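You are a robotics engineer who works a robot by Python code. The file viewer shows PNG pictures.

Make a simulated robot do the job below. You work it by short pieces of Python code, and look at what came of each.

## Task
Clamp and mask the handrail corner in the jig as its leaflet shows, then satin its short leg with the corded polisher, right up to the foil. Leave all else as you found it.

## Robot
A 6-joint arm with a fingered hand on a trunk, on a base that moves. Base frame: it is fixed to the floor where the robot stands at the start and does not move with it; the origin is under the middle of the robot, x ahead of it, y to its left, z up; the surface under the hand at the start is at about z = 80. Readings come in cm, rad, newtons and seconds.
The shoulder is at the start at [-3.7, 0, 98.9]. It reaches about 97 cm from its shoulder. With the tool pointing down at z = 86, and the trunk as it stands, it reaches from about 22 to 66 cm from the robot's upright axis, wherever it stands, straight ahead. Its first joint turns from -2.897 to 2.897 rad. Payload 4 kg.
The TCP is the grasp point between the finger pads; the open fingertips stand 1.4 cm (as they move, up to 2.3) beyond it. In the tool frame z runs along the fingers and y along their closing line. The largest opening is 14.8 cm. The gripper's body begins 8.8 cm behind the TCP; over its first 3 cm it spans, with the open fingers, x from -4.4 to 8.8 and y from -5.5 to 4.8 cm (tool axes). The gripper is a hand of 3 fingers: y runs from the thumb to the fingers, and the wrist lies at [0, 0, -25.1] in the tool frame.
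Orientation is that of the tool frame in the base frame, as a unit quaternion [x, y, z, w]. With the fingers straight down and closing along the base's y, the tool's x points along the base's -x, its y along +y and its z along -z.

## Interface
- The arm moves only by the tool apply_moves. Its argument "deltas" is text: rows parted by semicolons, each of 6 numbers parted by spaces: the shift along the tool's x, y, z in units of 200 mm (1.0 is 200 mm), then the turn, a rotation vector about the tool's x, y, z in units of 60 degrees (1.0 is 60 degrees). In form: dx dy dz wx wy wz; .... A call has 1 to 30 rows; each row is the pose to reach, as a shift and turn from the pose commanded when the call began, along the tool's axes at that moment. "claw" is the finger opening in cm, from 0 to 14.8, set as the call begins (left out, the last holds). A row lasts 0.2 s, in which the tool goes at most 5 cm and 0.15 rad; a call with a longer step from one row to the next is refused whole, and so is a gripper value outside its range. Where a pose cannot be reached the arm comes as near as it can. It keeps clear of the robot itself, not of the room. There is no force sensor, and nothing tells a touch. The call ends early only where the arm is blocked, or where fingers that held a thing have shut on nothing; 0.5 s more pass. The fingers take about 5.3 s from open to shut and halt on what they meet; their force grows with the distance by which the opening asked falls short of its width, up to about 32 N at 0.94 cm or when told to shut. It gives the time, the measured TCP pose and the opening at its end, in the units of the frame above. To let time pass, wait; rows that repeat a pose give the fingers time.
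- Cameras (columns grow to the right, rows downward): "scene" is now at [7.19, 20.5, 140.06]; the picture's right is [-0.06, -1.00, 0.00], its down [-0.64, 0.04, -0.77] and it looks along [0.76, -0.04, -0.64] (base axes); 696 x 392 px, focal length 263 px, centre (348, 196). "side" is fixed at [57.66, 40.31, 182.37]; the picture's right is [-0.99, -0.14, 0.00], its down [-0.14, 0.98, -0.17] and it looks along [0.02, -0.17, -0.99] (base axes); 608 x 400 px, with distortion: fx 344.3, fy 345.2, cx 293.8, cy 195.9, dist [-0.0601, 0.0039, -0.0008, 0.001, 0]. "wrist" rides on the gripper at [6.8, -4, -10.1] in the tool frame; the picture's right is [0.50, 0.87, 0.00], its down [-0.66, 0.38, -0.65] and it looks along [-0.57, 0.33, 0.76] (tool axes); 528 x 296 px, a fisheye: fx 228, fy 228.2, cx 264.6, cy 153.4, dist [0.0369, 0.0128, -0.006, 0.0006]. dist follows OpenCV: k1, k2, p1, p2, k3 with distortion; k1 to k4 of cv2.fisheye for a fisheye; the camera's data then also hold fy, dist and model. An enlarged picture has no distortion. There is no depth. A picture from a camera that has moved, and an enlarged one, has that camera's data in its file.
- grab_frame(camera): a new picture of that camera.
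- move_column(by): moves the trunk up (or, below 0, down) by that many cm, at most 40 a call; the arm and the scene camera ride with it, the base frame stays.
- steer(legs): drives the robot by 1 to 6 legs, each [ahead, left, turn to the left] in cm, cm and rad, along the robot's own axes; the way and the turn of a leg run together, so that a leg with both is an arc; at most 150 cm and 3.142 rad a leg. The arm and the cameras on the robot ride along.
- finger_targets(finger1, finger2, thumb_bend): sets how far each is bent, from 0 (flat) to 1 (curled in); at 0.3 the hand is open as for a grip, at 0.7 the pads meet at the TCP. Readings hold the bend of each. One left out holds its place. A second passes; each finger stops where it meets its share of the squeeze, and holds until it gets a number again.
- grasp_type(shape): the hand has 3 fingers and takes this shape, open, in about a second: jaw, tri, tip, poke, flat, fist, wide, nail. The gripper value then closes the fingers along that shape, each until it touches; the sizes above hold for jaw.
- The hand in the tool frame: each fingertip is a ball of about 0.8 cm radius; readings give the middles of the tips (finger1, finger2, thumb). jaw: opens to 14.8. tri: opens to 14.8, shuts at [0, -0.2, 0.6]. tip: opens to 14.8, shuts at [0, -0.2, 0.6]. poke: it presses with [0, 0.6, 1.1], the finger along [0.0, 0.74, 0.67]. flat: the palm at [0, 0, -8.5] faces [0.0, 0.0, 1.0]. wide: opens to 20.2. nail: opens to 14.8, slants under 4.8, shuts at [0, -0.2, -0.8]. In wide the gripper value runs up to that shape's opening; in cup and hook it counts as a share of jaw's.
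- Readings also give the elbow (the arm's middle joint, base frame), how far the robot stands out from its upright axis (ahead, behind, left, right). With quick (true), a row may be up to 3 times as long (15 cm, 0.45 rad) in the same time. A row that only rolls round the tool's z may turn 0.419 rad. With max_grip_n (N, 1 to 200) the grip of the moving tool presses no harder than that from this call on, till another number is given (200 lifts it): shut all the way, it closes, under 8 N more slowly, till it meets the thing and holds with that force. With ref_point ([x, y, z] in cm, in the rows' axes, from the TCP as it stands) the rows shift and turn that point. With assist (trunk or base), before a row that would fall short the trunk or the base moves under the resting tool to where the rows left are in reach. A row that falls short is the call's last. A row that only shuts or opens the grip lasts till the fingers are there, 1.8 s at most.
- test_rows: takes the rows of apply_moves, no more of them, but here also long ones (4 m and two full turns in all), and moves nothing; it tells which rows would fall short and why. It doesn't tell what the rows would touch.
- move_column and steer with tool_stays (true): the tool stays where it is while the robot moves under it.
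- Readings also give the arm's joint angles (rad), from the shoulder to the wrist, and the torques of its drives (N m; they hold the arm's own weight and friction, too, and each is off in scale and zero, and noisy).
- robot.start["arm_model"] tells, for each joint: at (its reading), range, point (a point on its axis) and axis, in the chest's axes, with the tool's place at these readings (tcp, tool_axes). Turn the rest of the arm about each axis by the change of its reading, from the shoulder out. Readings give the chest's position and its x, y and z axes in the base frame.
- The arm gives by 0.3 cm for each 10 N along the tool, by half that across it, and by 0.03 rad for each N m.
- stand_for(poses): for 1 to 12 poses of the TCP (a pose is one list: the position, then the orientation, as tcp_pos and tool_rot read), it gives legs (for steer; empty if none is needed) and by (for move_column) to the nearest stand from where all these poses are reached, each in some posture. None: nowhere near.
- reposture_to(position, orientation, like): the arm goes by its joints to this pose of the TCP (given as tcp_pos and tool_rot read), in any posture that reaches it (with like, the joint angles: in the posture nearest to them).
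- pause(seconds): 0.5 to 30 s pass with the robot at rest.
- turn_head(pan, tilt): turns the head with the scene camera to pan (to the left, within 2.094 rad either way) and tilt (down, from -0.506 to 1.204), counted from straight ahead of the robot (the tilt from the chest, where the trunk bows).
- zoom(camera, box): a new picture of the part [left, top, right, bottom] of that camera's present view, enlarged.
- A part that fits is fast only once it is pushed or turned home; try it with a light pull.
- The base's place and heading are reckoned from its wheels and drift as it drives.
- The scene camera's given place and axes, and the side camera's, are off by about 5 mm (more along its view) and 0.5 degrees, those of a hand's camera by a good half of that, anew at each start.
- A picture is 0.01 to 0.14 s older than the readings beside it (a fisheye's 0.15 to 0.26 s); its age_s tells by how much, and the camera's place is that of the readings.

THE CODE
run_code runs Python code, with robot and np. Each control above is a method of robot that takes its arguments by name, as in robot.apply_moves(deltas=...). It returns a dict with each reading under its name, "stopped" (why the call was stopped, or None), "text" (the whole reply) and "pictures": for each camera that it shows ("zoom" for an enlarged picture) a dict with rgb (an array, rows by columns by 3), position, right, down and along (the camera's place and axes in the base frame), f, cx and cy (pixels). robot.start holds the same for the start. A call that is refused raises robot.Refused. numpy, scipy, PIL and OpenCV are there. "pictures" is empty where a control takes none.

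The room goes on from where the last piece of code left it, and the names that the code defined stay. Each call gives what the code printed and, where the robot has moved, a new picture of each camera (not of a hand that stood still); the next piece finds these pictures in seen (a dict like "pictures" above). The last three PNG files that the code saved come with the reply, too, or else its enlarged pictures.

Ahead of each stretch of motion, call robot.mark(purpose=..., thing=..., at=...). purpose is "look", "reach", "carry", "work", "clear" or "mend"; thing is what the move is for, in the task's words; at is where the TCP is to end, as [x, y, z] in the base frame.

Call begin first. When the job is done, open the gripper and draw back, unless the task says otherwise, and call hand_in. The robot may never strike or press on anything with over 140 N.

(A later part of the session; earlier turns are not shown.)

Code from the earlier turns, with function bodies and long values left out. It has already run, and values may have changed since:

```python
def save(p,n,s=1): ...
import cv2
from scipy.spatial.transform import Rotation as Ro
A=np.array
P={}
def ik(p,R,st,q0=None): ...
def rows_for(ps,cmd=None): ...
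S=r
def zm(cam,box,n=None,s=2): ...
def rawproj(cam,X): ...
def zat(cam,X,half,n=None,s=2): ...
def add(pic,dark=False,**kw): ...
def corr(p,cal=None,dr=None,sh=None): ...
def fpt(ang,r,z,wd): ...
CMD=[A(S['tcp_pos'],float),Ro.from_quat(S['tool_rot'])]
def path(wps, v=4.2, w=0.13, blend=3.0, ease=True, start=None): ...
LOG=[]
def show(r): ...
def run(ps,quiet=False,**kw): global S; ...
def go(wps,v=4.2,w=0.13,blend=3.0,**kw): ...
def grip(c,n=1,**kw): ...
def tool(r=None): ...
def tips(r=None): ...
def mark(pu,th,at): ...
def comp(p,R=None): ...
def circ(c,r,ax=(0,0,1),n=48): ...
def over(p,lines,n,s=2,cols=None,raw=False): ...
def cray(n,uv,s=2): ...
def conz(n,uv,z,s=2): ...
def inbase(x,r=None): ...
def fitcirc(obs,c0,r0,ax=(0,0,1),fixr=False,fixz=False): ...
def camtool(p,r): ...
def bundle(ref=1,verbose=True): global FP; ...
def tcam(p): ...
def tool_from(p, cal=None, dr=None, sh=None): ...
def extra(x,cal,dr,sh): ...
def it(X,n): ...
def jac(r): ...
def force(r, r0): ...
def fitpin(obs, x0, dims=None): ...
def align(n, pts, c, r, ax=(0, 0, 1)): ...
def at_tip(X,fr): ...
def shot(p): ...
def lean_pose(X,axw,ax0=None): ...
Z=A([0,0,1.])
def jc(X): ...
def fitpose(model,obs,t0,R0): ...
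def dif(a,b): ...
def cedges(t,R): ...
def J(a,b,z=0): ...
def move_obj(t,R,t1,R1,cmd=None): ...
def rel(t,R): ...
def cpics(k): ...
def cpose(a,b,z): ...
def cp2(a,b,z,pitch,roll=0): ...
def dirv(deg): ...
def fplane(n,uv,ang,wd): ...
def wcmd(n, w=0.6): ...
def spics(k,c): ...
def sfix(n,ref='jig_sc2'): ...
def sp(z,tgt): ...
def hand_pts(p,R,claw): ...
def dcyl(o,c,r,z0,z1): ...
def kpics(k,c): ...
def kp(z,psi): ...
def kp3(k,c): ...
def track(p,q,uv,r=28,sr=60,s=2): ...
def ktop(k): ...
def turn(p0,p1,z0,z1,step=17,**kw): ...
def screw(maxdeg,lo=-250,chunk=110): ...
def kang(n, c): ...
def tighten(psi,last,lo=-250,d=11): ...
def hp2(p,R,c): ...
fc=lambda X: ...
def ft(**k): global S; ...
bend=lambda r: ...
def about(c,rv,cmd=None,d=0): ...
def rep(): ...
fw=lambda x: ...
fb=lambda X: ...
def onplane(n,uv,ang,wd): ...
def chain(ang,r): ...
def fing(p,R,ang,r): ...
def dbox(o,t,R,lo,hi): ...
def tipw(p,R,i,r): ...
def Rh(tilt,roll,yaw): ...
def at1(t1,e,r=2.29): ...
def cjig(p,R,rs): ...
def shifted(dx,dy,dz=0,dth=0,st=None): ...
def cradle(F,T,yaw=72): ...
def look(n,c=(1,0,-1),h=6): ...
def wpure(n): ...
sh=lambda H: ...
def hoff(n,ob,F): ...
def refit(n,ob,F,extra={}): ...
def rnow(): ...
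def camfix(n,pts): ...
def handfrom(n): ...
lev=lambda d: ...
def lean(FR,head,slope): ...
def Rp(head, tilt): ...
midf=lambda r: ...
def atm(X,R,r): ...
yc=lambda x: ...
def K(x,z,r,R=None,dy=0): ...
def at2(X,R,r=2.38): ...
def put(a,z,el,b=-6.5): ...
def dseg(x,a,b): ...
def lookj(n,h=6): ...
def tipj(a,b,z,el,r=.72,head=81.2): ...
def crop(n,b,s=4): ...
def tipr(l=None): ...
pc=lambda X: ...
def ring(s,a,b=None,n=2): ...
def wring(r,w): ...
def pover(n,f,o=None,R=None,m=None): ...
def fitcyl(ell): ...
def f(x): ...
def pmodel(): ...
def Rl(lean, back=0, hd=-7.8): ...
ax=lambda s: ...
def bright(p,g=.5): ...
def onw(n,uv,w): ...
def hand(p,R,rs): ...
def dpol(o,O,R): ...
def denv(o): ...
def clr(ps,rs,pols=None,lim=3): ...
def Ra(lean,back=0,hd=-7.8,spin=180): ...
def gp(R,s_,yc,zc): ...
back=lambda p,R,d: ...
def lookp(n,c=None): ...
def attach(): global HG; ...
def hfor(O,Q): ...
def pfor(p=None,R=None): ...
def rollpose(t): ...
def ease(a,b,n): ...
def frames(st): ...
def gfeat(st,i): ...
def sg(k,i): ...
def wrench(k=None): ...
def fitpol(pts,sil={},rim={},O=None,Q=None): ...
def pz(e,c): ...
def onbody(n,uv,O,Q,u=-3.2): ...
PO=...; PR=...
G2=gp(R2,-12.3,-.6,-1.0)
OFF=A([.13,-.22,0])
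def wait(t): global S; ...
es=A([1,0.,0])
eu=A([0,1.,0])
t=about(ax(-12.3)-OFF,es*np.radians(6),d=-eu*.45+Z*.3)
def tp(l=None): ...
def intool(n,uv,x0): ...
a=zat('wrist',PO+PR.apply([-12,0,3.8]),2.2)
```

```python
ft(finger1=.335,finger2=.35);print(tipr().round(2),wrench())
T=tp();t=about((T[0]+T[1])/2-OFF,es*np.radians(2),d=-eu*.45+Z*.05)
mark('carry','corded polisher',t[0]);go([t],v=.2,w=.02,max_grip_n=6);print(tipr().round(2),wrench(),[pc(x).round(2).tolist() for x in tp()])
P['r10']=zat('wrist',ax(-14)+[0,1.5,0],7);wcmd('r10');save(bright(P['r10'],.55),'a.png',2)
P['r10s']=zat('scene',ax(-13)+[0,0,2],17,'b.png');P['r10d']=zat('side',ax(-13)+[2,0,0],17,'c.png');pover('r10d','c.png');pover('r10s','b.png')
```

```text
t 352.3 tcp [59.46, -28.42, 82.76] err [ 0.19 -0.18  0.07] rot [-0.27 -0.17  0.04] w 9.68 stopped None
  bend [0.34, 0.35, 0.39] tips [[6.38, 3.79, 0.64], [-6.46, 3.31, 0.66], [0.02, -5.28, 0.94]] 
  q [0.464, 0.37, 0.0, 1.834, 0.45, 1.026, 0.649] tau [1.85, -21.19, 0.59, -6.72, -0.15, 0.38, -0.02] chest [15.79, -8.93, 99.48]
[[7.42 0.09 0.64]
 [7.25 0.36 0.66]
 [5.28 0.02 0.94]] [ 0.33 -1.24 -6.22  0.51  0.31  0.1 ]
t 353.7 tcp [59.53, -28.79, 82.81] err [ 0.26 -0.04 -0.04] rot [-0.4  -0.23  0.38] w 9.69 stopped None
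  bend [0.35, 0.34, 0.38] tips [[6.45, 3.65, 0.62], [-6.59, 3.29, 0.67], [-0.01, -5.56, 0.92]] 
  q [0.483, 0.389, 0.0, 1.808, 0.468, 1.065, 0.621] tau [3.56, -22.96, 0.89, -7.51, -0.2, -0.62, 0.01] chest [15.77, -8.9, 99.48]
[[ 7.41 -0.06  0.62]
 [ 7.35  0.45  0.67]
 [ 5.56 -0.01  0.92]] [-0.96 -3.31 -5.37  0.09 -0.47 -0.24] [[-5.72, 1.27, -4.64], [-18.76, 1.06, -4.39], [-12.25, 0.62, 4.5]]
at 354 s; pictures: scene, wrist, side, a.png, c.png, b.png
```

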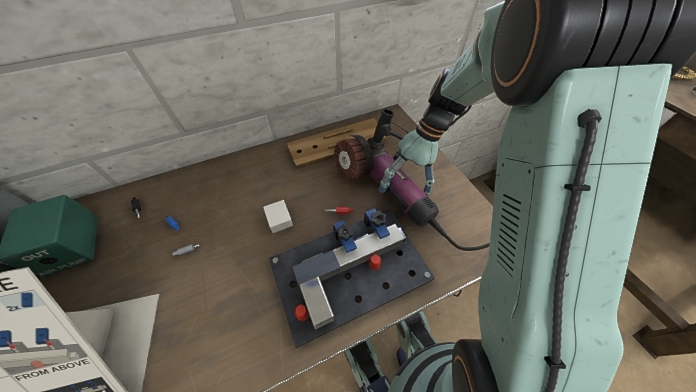

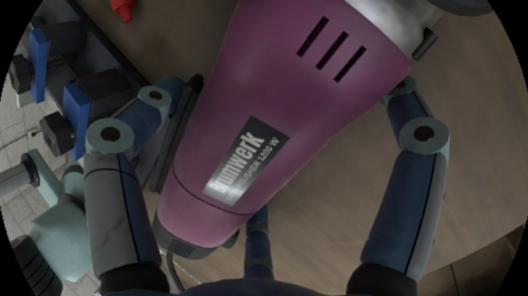

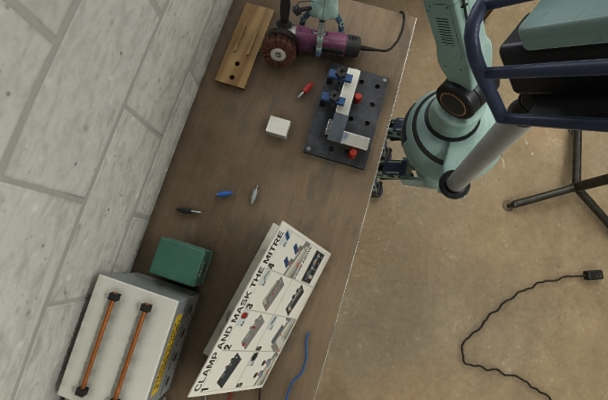

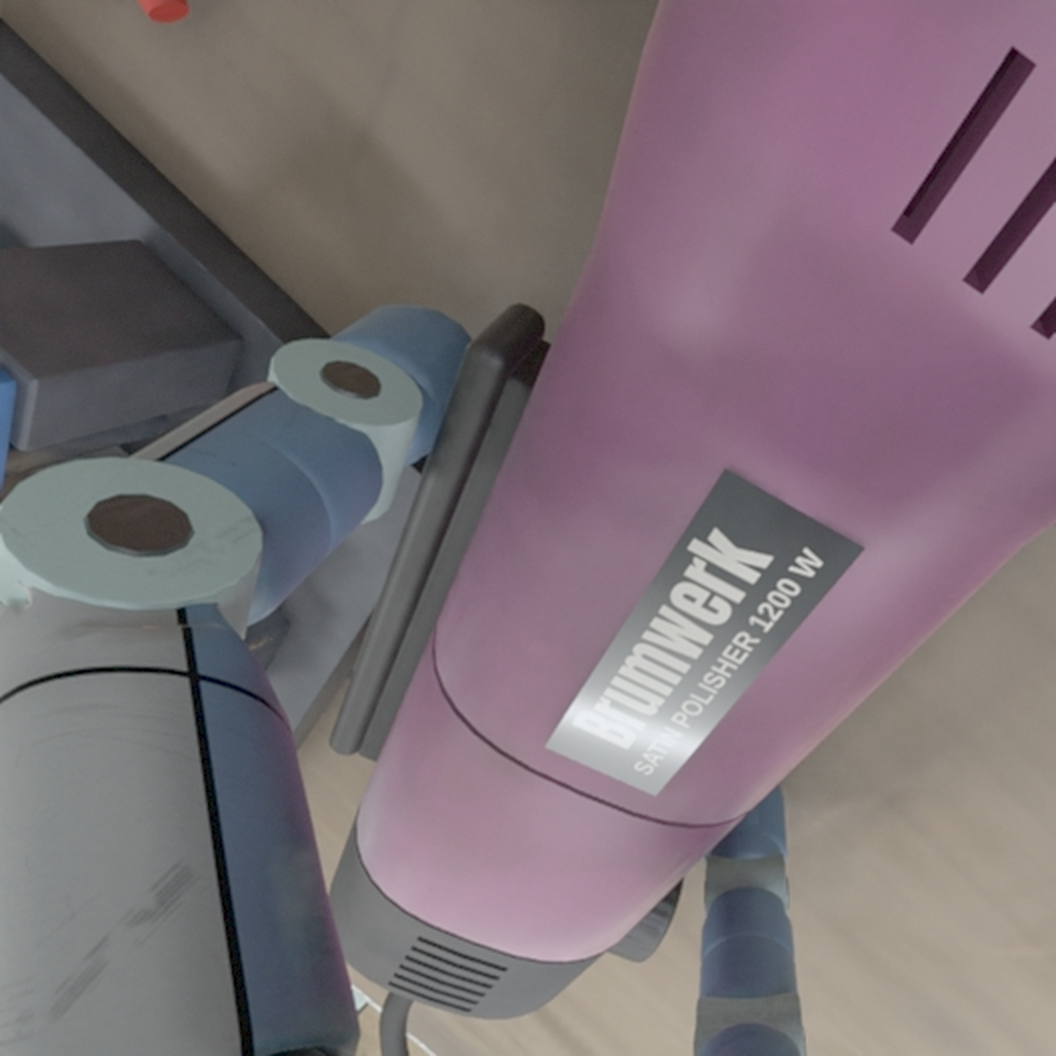

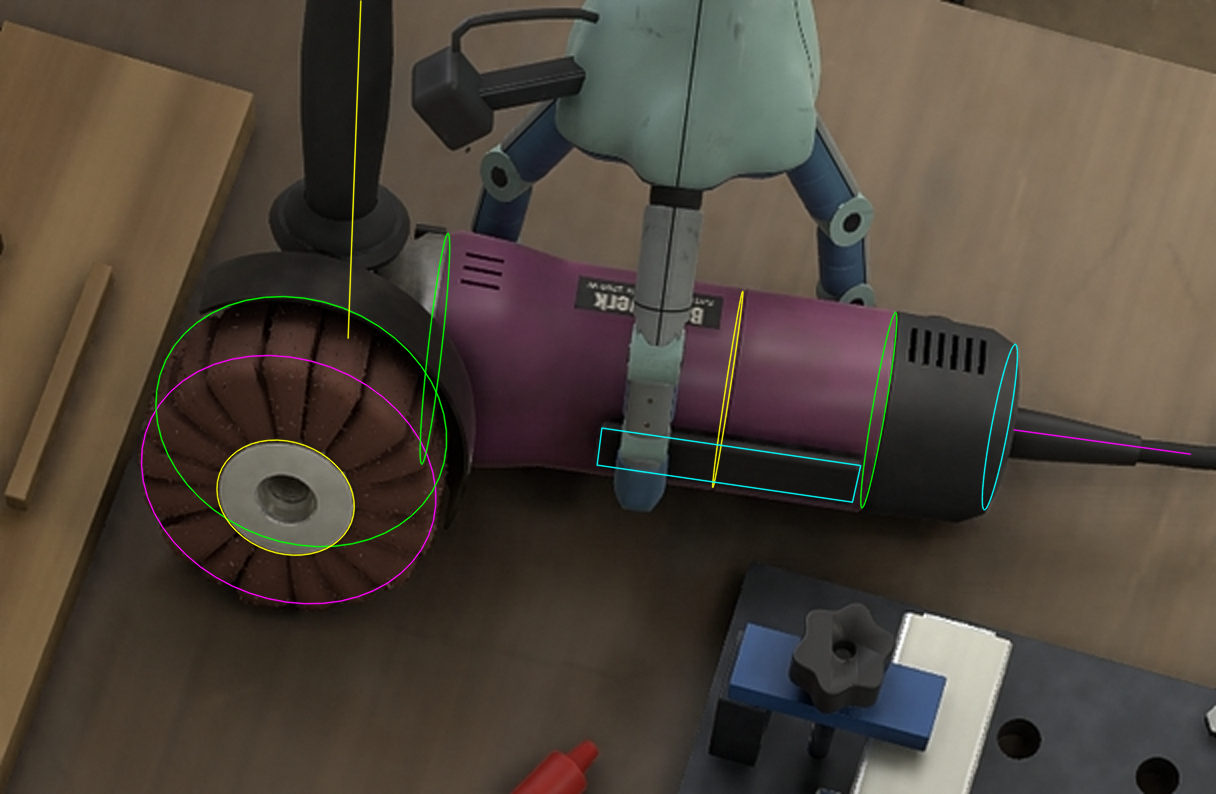

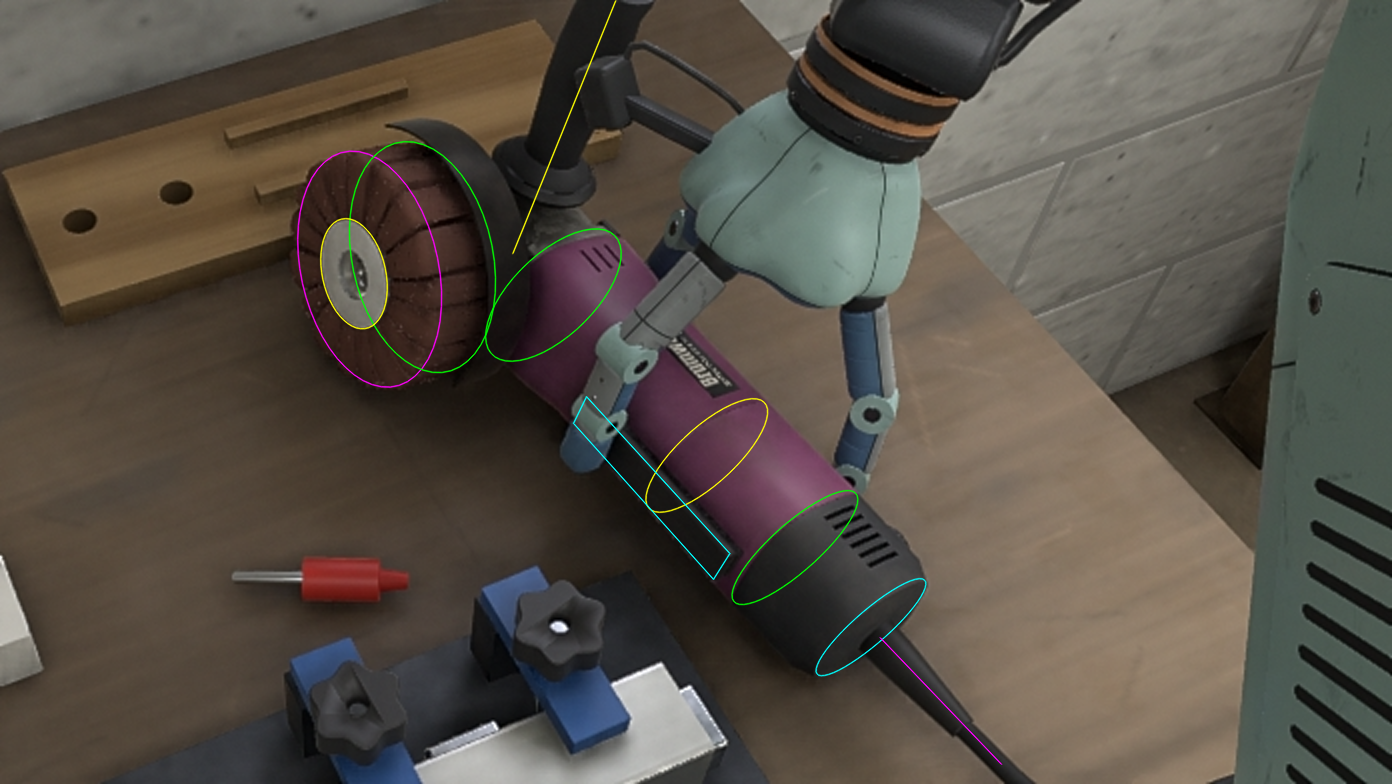

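```python
def paddle_w(n,uv):
    c,d=cray(n,uv);c=pc(c);d=PR.inv().apply(d);return (c+d*(-.7-c[1])/d[1]).round(2)
print('front',paddle_w('r5z',(505,410)),paddle_w('r7',(472,372)),paddle_w('r8',(472,372)),paddle_w('r9',(468,348)),paddle_w('r10',(470,348)))
print('rear',paddle_w('r5z',(388,780)),paddle_w('r7',(337,724)),paddle_w('r8',(337,724)),paddle_w('r9',(325,730)),paddle_w('r10',(330,745)))
for n,uv in(('r5z',(816,497)),('r8',(785,490)),('r9',(742,474)),('r10',(726,469))): print(n,onbody(n,uv,PO,PR))
a=zat('wrist',PO+PR.apply([-12,0,3.8]),2.2);P['r10z']=a;save(bright(a,.5),'b.png',2)
im=np.vstack([cv2.resize(bright(P[n],.5)[195:275,280:450],None,fx=5,fy=5,interpolation=cv2.INTER_CUBIC) for n in('r6d','r9d','r10d')]);save(im,'a.png')
```

```text
front [-11.    -0.7    4.05] [-11.02  -0.7    4.03] [-11.02  -0.7    4.03] [-10.86  -0.7    3.92] [-10.84  -0.7    3.86]
rear [-19.83  -0.7    4.1 ] [-19.67  -0.7    4.02] [-19.67  -0.7    4.02] [-19.83  -0.7    3.94] [-19.96  -0.7    3.88]
r5z [-9.18 -3.2   0.93]
r8 [-9.09 -3.2   0.9 ]
r9 [-9.14 -3.2   0.8 ]
r10 [-9.15 -3.2   0.75]
at 354 s; pictures: b.png, a.png
```

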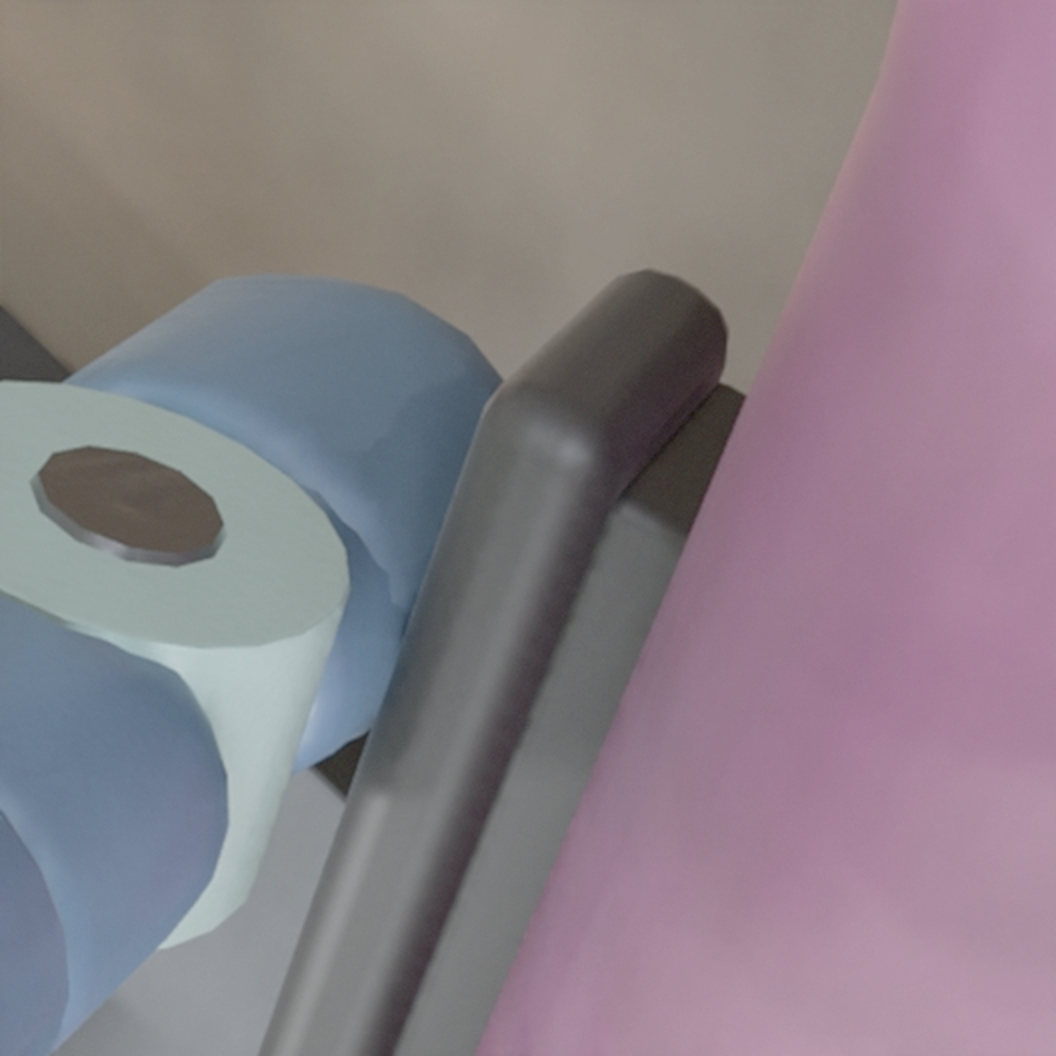

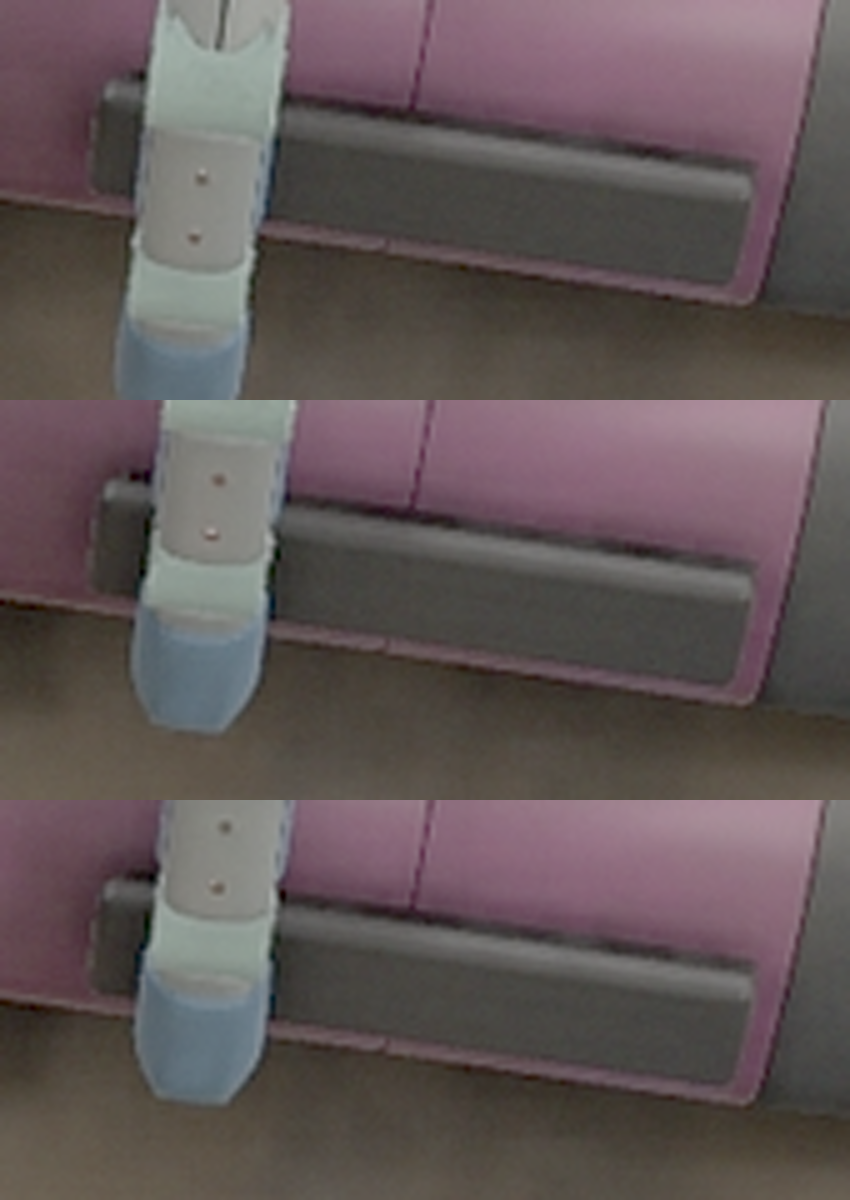

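```python
t=(G2-OFF+[0,-.22,.27],Ra(14,0,.5));mark('mend','corded polisher',t[0])
go([t],v=.4,w=.05);print(tipr().round(2),wrench(),[pc(x).round(2).tolist() for x in tp()])
run([tuple(CMD)],quiet=True,max_grip_n=9)
ft(thumb_bend=.62);print(tipr().round(2),wrench(),[pc(x).round(2).tolist() for x in tp()])
def lookq(n):
    P[n]=zat('wrist',ax(-14)+PR.apply([0,0,1.5]),7);wcmd(n);save(bright(P[n],.55),'a.png',2)
    P[n+'s']=zat('scene',ax(-13)+[0,0,2],17);P[n+'d']=zat('side',ax(-13)+[2,0,0],17);pover(n+'s','b.png');pover(n+'d','c.png')
lookq('r11')
```

```text
t 355.2 tcp [59.47, -28.25, 82.42] err [ 0.2  -0.14 -0.07] rot [ 0.01 -0.08  0.18] w 10.18 stopped None
  bend [0.32, 0.34, 0.37] tips [[6.7, 4.17, 0.49], [-6.61, 3.49, 0.71], [0.02, -5.3, 0.92]] 
  q [0.414, 0.325, 0.0, 1.888, 0.361, 0.913, 0.745] tau [1.23, -23.89, 0.82, -8.14, 0.05, 0.36, 0.0] chest [15.8, -8.94, 99.48]
[[7.89 0.26 0.49]
 [7.47 0.28 0.71]
 [5.3  0.02 0.92]] [ 0.41  0.15  0.33 -0.13  0.19  0.03] [[-5.53, 1.12, -4.88], [-18.85, 1.12, -4.28], [-12.28, 1.97, 4.52]]
t 356.8 tcp [59.28, -28.08, 82.6] err [0.01 0.03 0.11] rot [0.14 0.13 0.32] w 9.18 stopped None
  bend [0.32, 0.34, 0.39] tips [[6.7, 4.17, 0.49], [-6.62, 3.59, 0.69], [0.05, -4.15, 0.99]] 
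  q [0.412, 0.325, 0.0, 1.888, 0.361, 0.916, 0.745] tau [3.31, -22.79, 0.83, -9.38, -0.44, -0.58, 0.02] chest [15.79, -8.91, 99.48]
[[7.89 0.26 0.49]
 [7.53 0.2  0.69]
 [4.15 0.05 0.99]] [ 1.84 -5.36 -2.05  0.22  0.35  0.05] [[-5.72, 1.03, -4.65], [-19.04, 0.94, -4.16], [-12.44, 1.84, 3.59]]
at 360 s; pictures: scene, wrist, side, a.png, b.png, c.png
```

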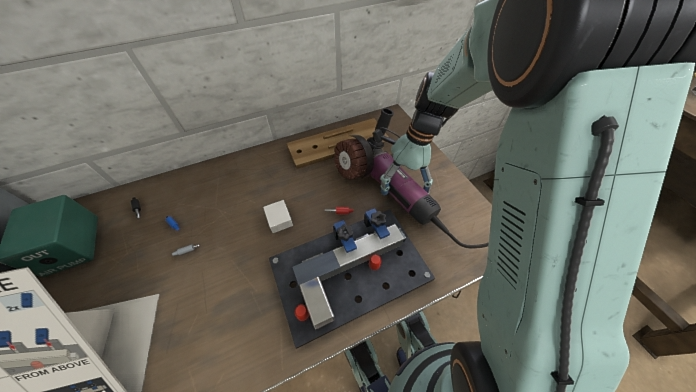

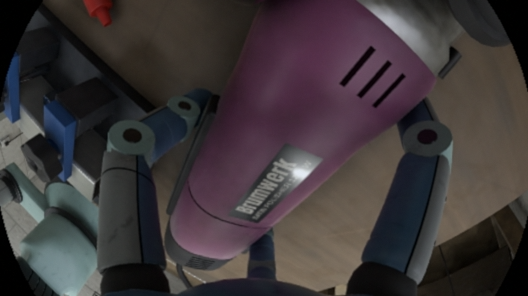

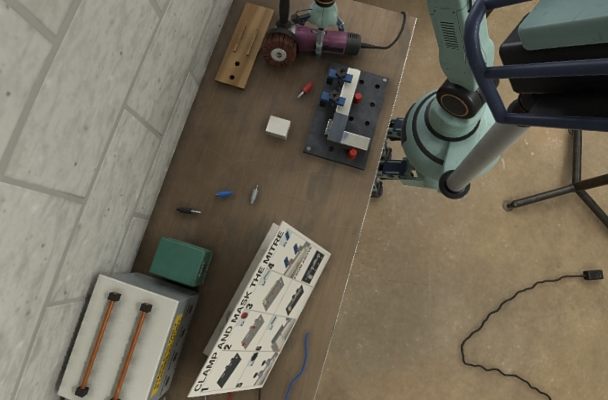

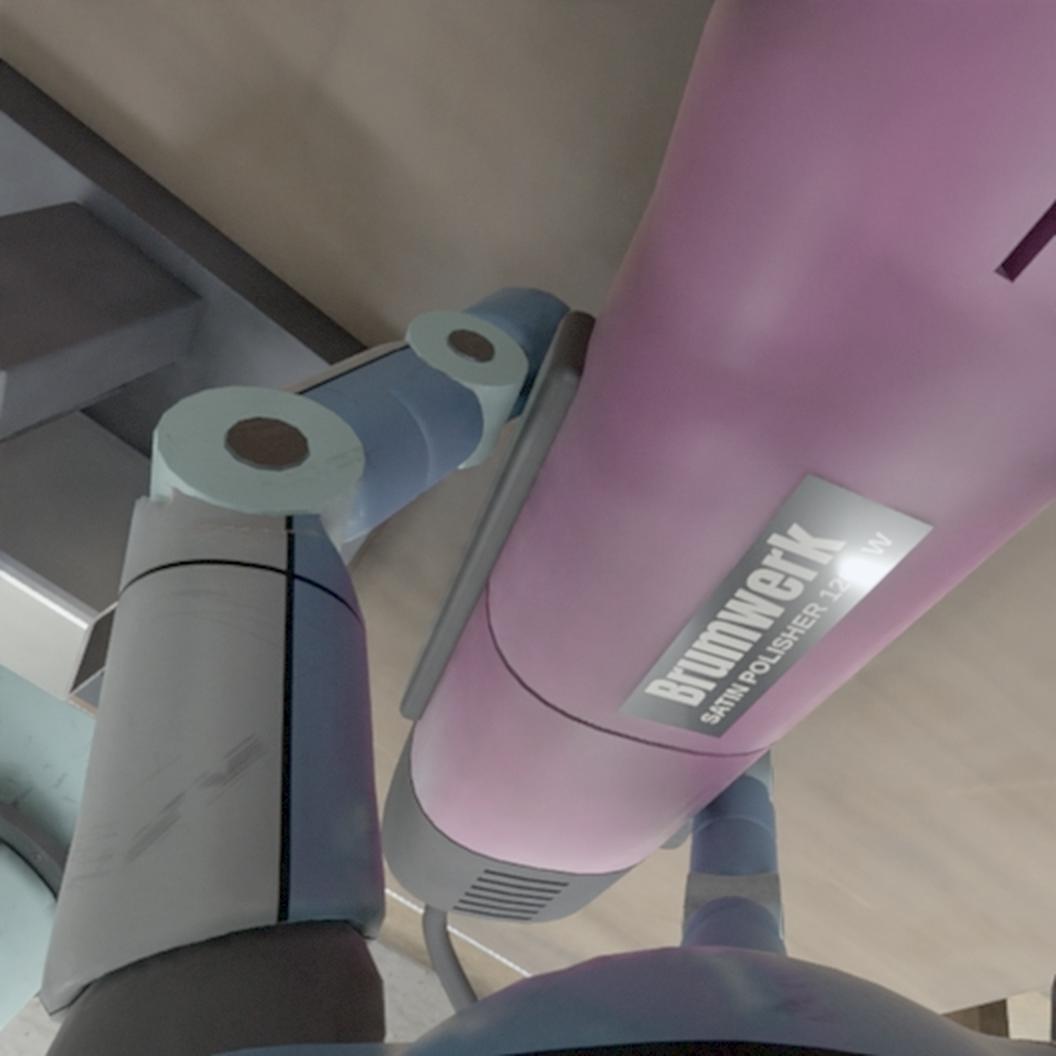

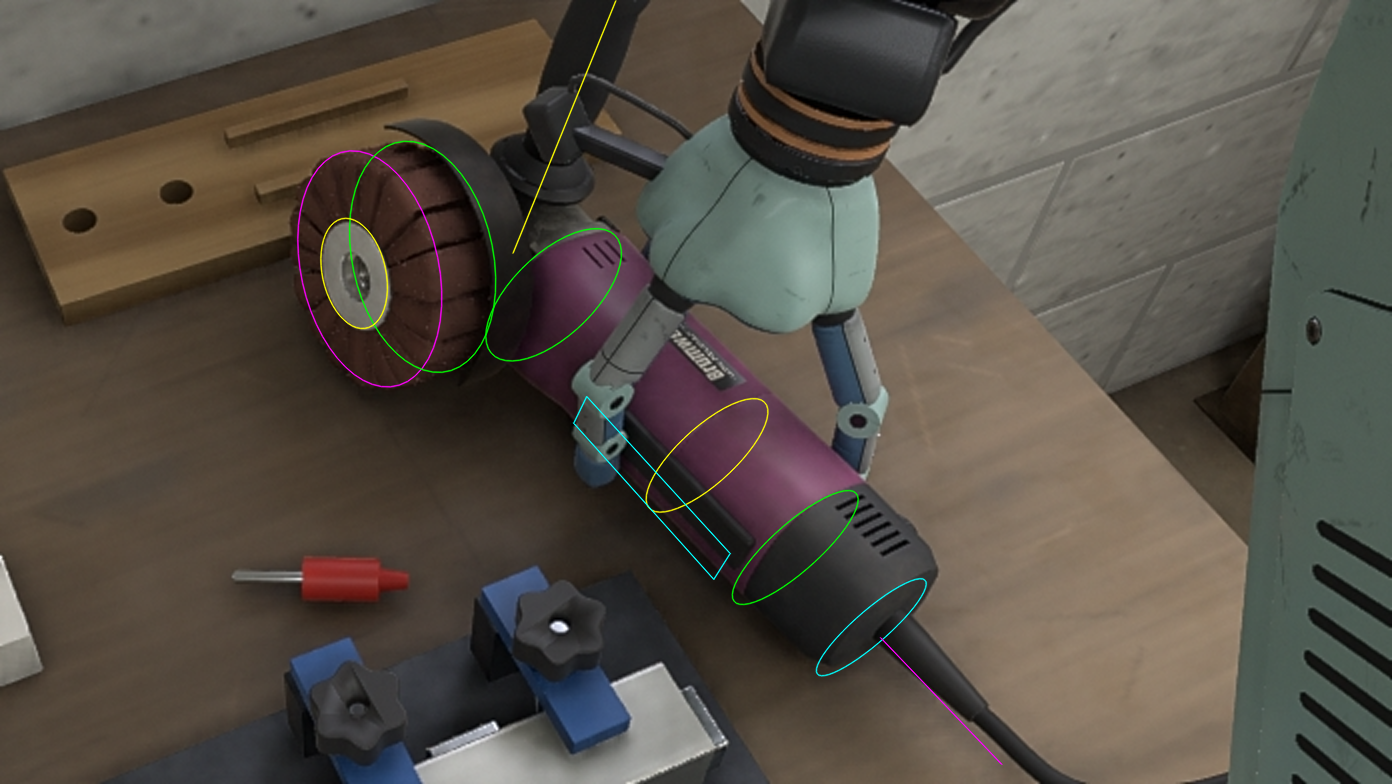

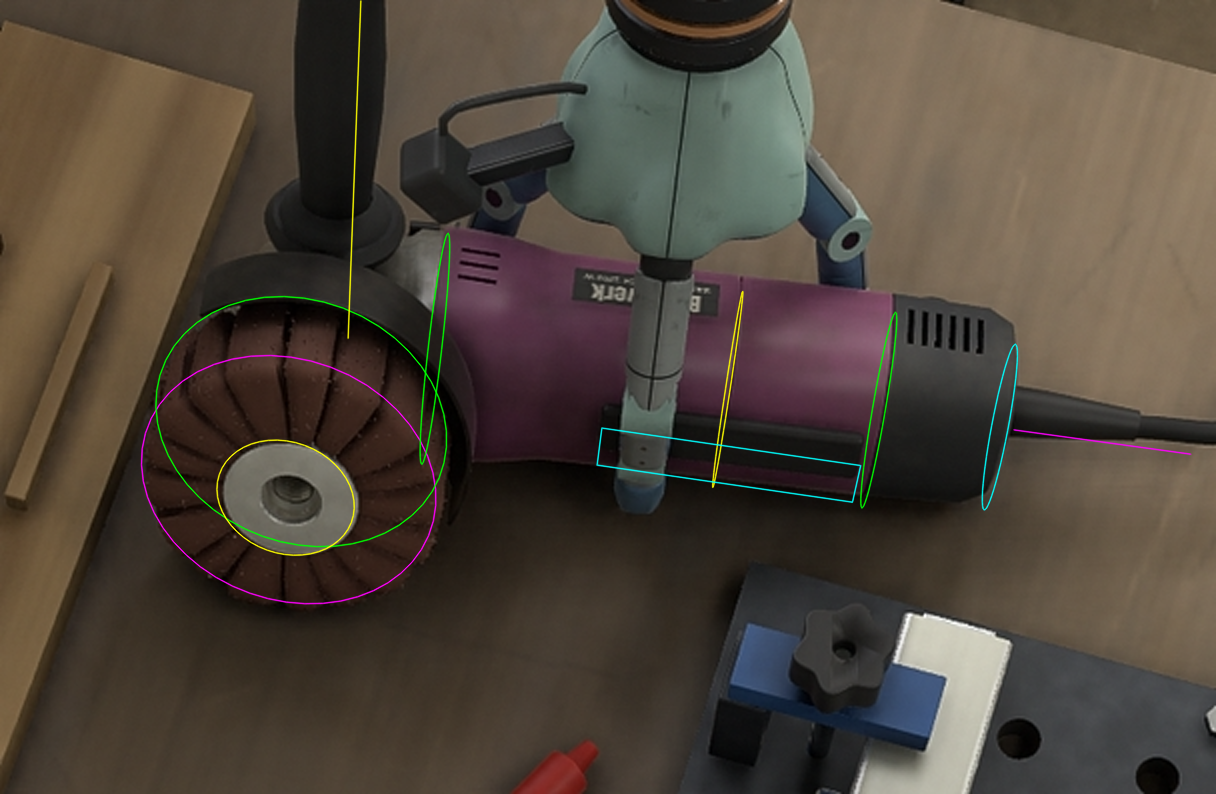

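```python
T=tp();t=about((T[0]+T[1])/2-OFF,es*np.radians(4.5),d=-eu*.3+Z*.1)
mark('mend','corded polisher',t[0]+[0,0,3])
run([t],quiet=True,max_grip_n=200);a=(tipr().round(2),S['time_s'])
ft(finger1=.6,finger2=.6,thumb_bend=.66);b=tipr().round(2)
t=about(ax(-12.3)-OFF,-eu*np.radians(2)-es*np.radians(4),d=Z*3.5)
go([t],v=1.2);print(a,b,tipr().round(2),[wrench(len(LOG)-k) for k in (3,2,1)])
PO=PO+[0,-.5,4];lookq('r12')
```

```text
t 362.7 tcp [59.48, -28.61, 82.66] err [ 0.21 -0.08 -0.19] rot [-0.31 -0.41  0.13] w 9.33 stopped None
  bend [0.33, 0.37, 0.46] tips [[6.6, 3.73, 0.44], [-5.94, 3.55, 0.63], [0.05, -4.77, 0.34]] 
  q [0.452, 0.354, 0.0, 1.85, 0.422, 0.984, 0.674] tau [2.76, -26.34, 0.76, -9.52, 0.39, 0.64, 0.04] chest [15.82, -8.95, 99.48]
t 364.5 tcp [59.51, -28.82, 86.3] err [ 0.22 -0.26 -0.12] rot [ 0.1  -0.16  0.08] w 9.49 stopped None
  bend [0.34, 0.44, 0.4] tips [[6.64, 3.48, 0.44], [-4.74, 3.11, 0.5], [0.02, -5.27, -0.27]] 
  q [0.445, 0.257, 0.0, 1.871, 0.38, 0.986, 0.721] tau [-0.52, -23.06, 0.88, -7.66, 1.07, 1.19, 0.01] chest [15.79, -8.99, 99.48]
(array([[ 7.88,  0.37,  0.48],
       [ 7.6 , -0.16,  0.48],
       [ 3.79, -0.1 ,  1.02]]), 361.5) [[ 7.58 -0.07  0.44]
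 [ 6.92 -0.1   0.63]
 [ 4.77  0.05  0.34]] [[ 7.49 -0.31  0.44]
 [ 5.66 -0.32  0.5 ]
 [ 5.27  0.02 -0.27]] [array([ 1.62, -5.1 ,  4.51,  0.52,  0.19, -0.08]), array([ 0.04, -2.13,  5.11,  0.42, -0.02, -0.06]), array([ 0.07,  4.46,  0.69,  0.21, -0.18, -0.07])]
at 365 s; pictures: scene, wrist, side, a.png, b.png, c.png
```

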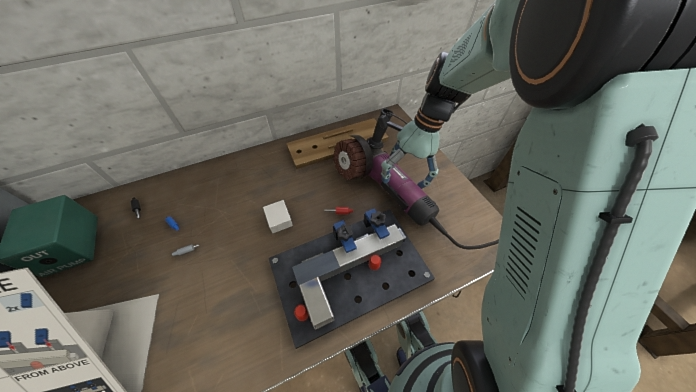

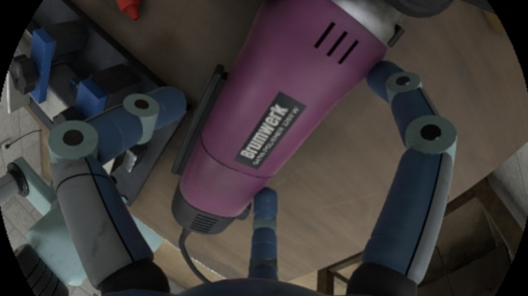

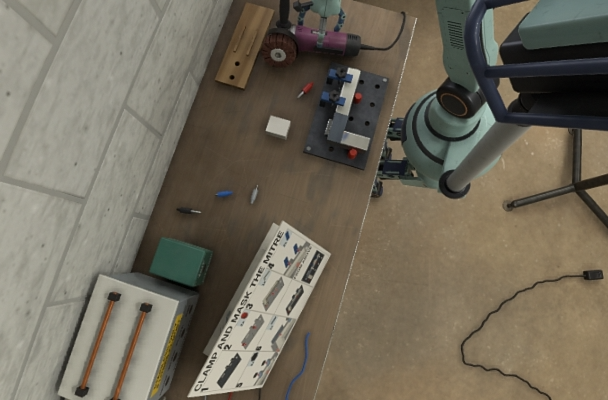

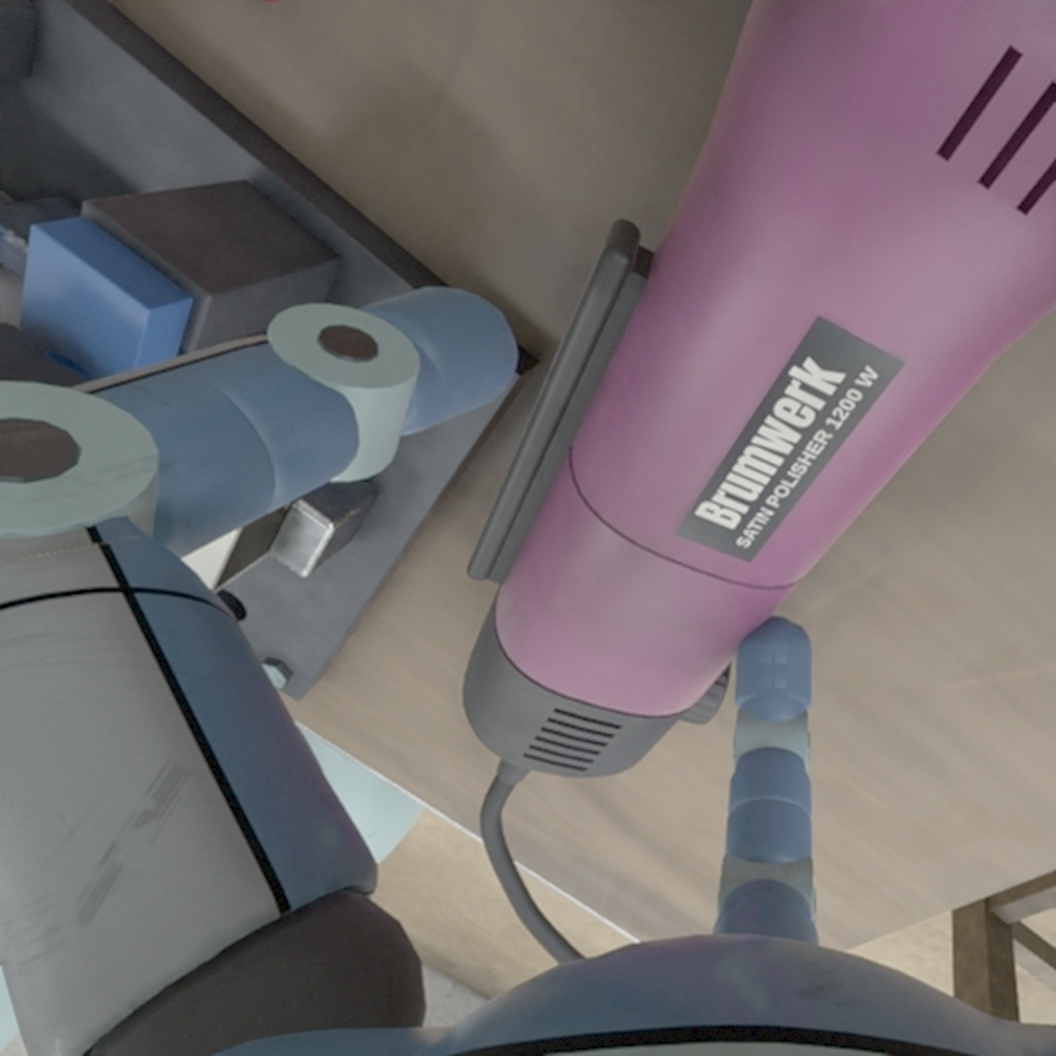

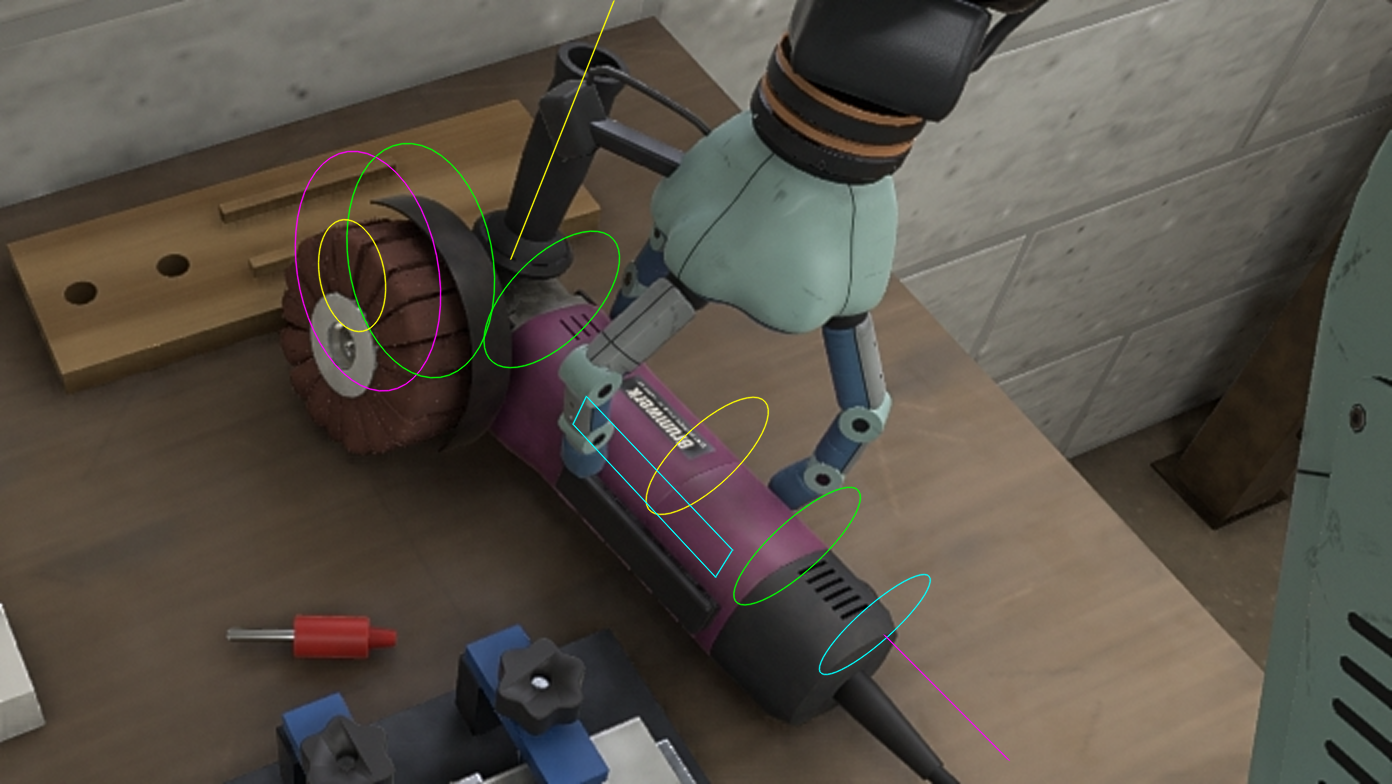

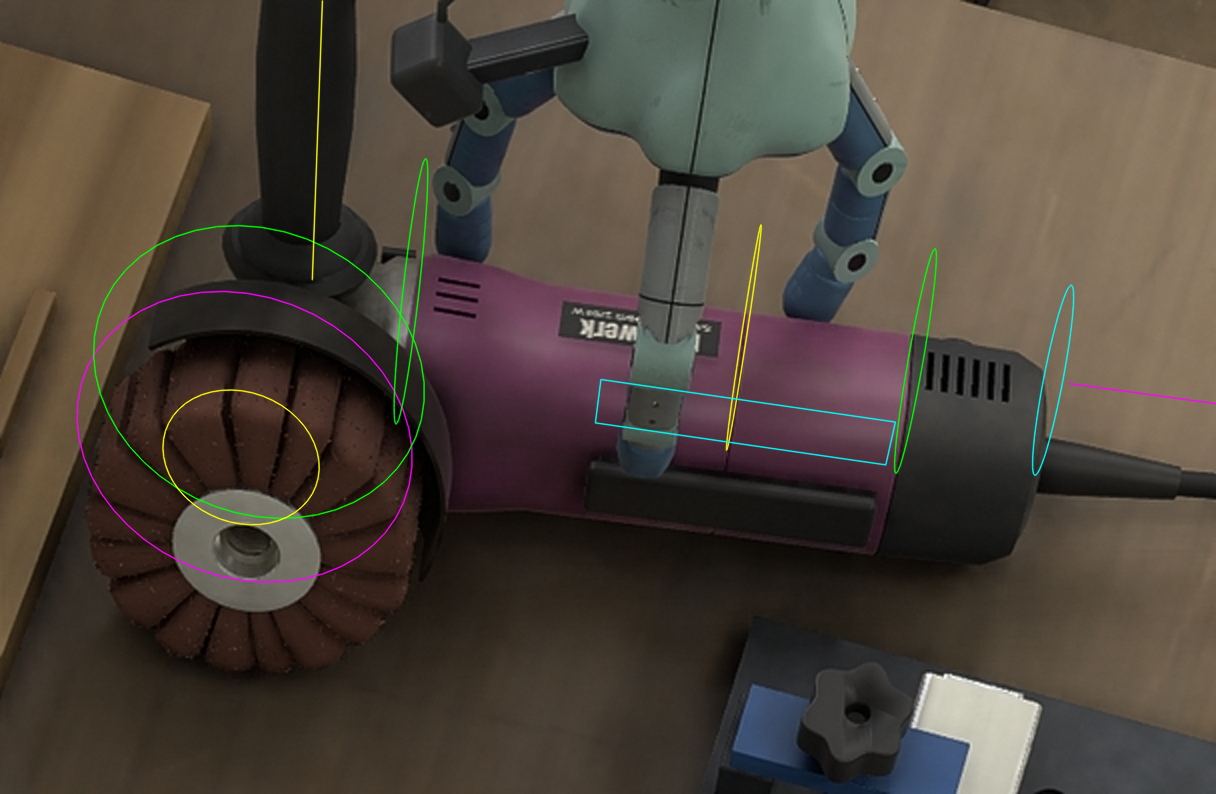

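```python
PO=PO-[0,-.5,4]
save(np.vstack([np.hstack([cv2.resize(bright(P[x],.7),(528,528)) for x in r]) for r in (('c1','c2'),('c3','c4'))]),'a.png')
PO,PR=fitpol({'r12d':{'hub':(247,550),'FR':(587,466),'RR':(876,499),'RL':(871,544),'bFB':(561,302),'bFT':(559,337),'bRB':(721,322),'bRT':(718,357)},
 'r12s':{'hub':(344,344),'RR':(718,607),'RL':(701,633)},
 'r12':{'bFT':(820,317),'bFB':(905,363),'bRT':(676,532),'bRB':(750,563)}},
 {'r12d':[(912,334),(879,555)],'r12':[(798,578),(1000,355),(571,450),(497,612)]},
 {'r12d':[(172,544),(321,557),(242,489),(253,611)]})
a=zat('scene',PO+PR.apply([0,4,5]),7);b=zat('side',PO+PR.apply([0,4,5]),9);save(bright(a,.6),'b.png',2);save(bright(b,.6),'c.png',2)
print(LOG[-2]['text'])
```

```text
fit [ 71.87 -27.53  83.71] [  2.   -2.  -72.4] sd 0.1 max 0.25
time_s: 362.7
tcp_pos: [59.48, -28.61, 82.66]
tool_rot: [0.987, 0.006, 0.003, -0.158]
gripper_width: 9.33
shape: fingers
bend: [0.33, 0.37, 0.46]
fingertips: [[6.6, 3.73, 0.44], [-5.94, 3.55, 0.63], [0.05, -4.77, 0.34]]
joint angles: [0.452, 0.354, 0.0, 1.85, 0.422, 0.984, 0.674]
joint torques: [2.76, -26.34, 0.76, -9.52, 0.39, 0.64, 0.04]
elbow: [38.73, -19.86, 128.9]
trunk travel left (down, up): [-13.8, 17.9]
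robot x, y, heading: [22.16, -9.92, -0.159]
stands out: [48.9, 31.6, 35.4, 26.8]
chest position: [15.82, -8.95, 99.48]
chest axes: [[0.9677, -0.1523, -0.2007], [0.1555, 0.9878, 0.0], [0.1982, -0.0312, 0.9797]]
head pan, tilt: [-0.422, 0.951]
at 365 s; pictures: a.png, b.png, c.png
```

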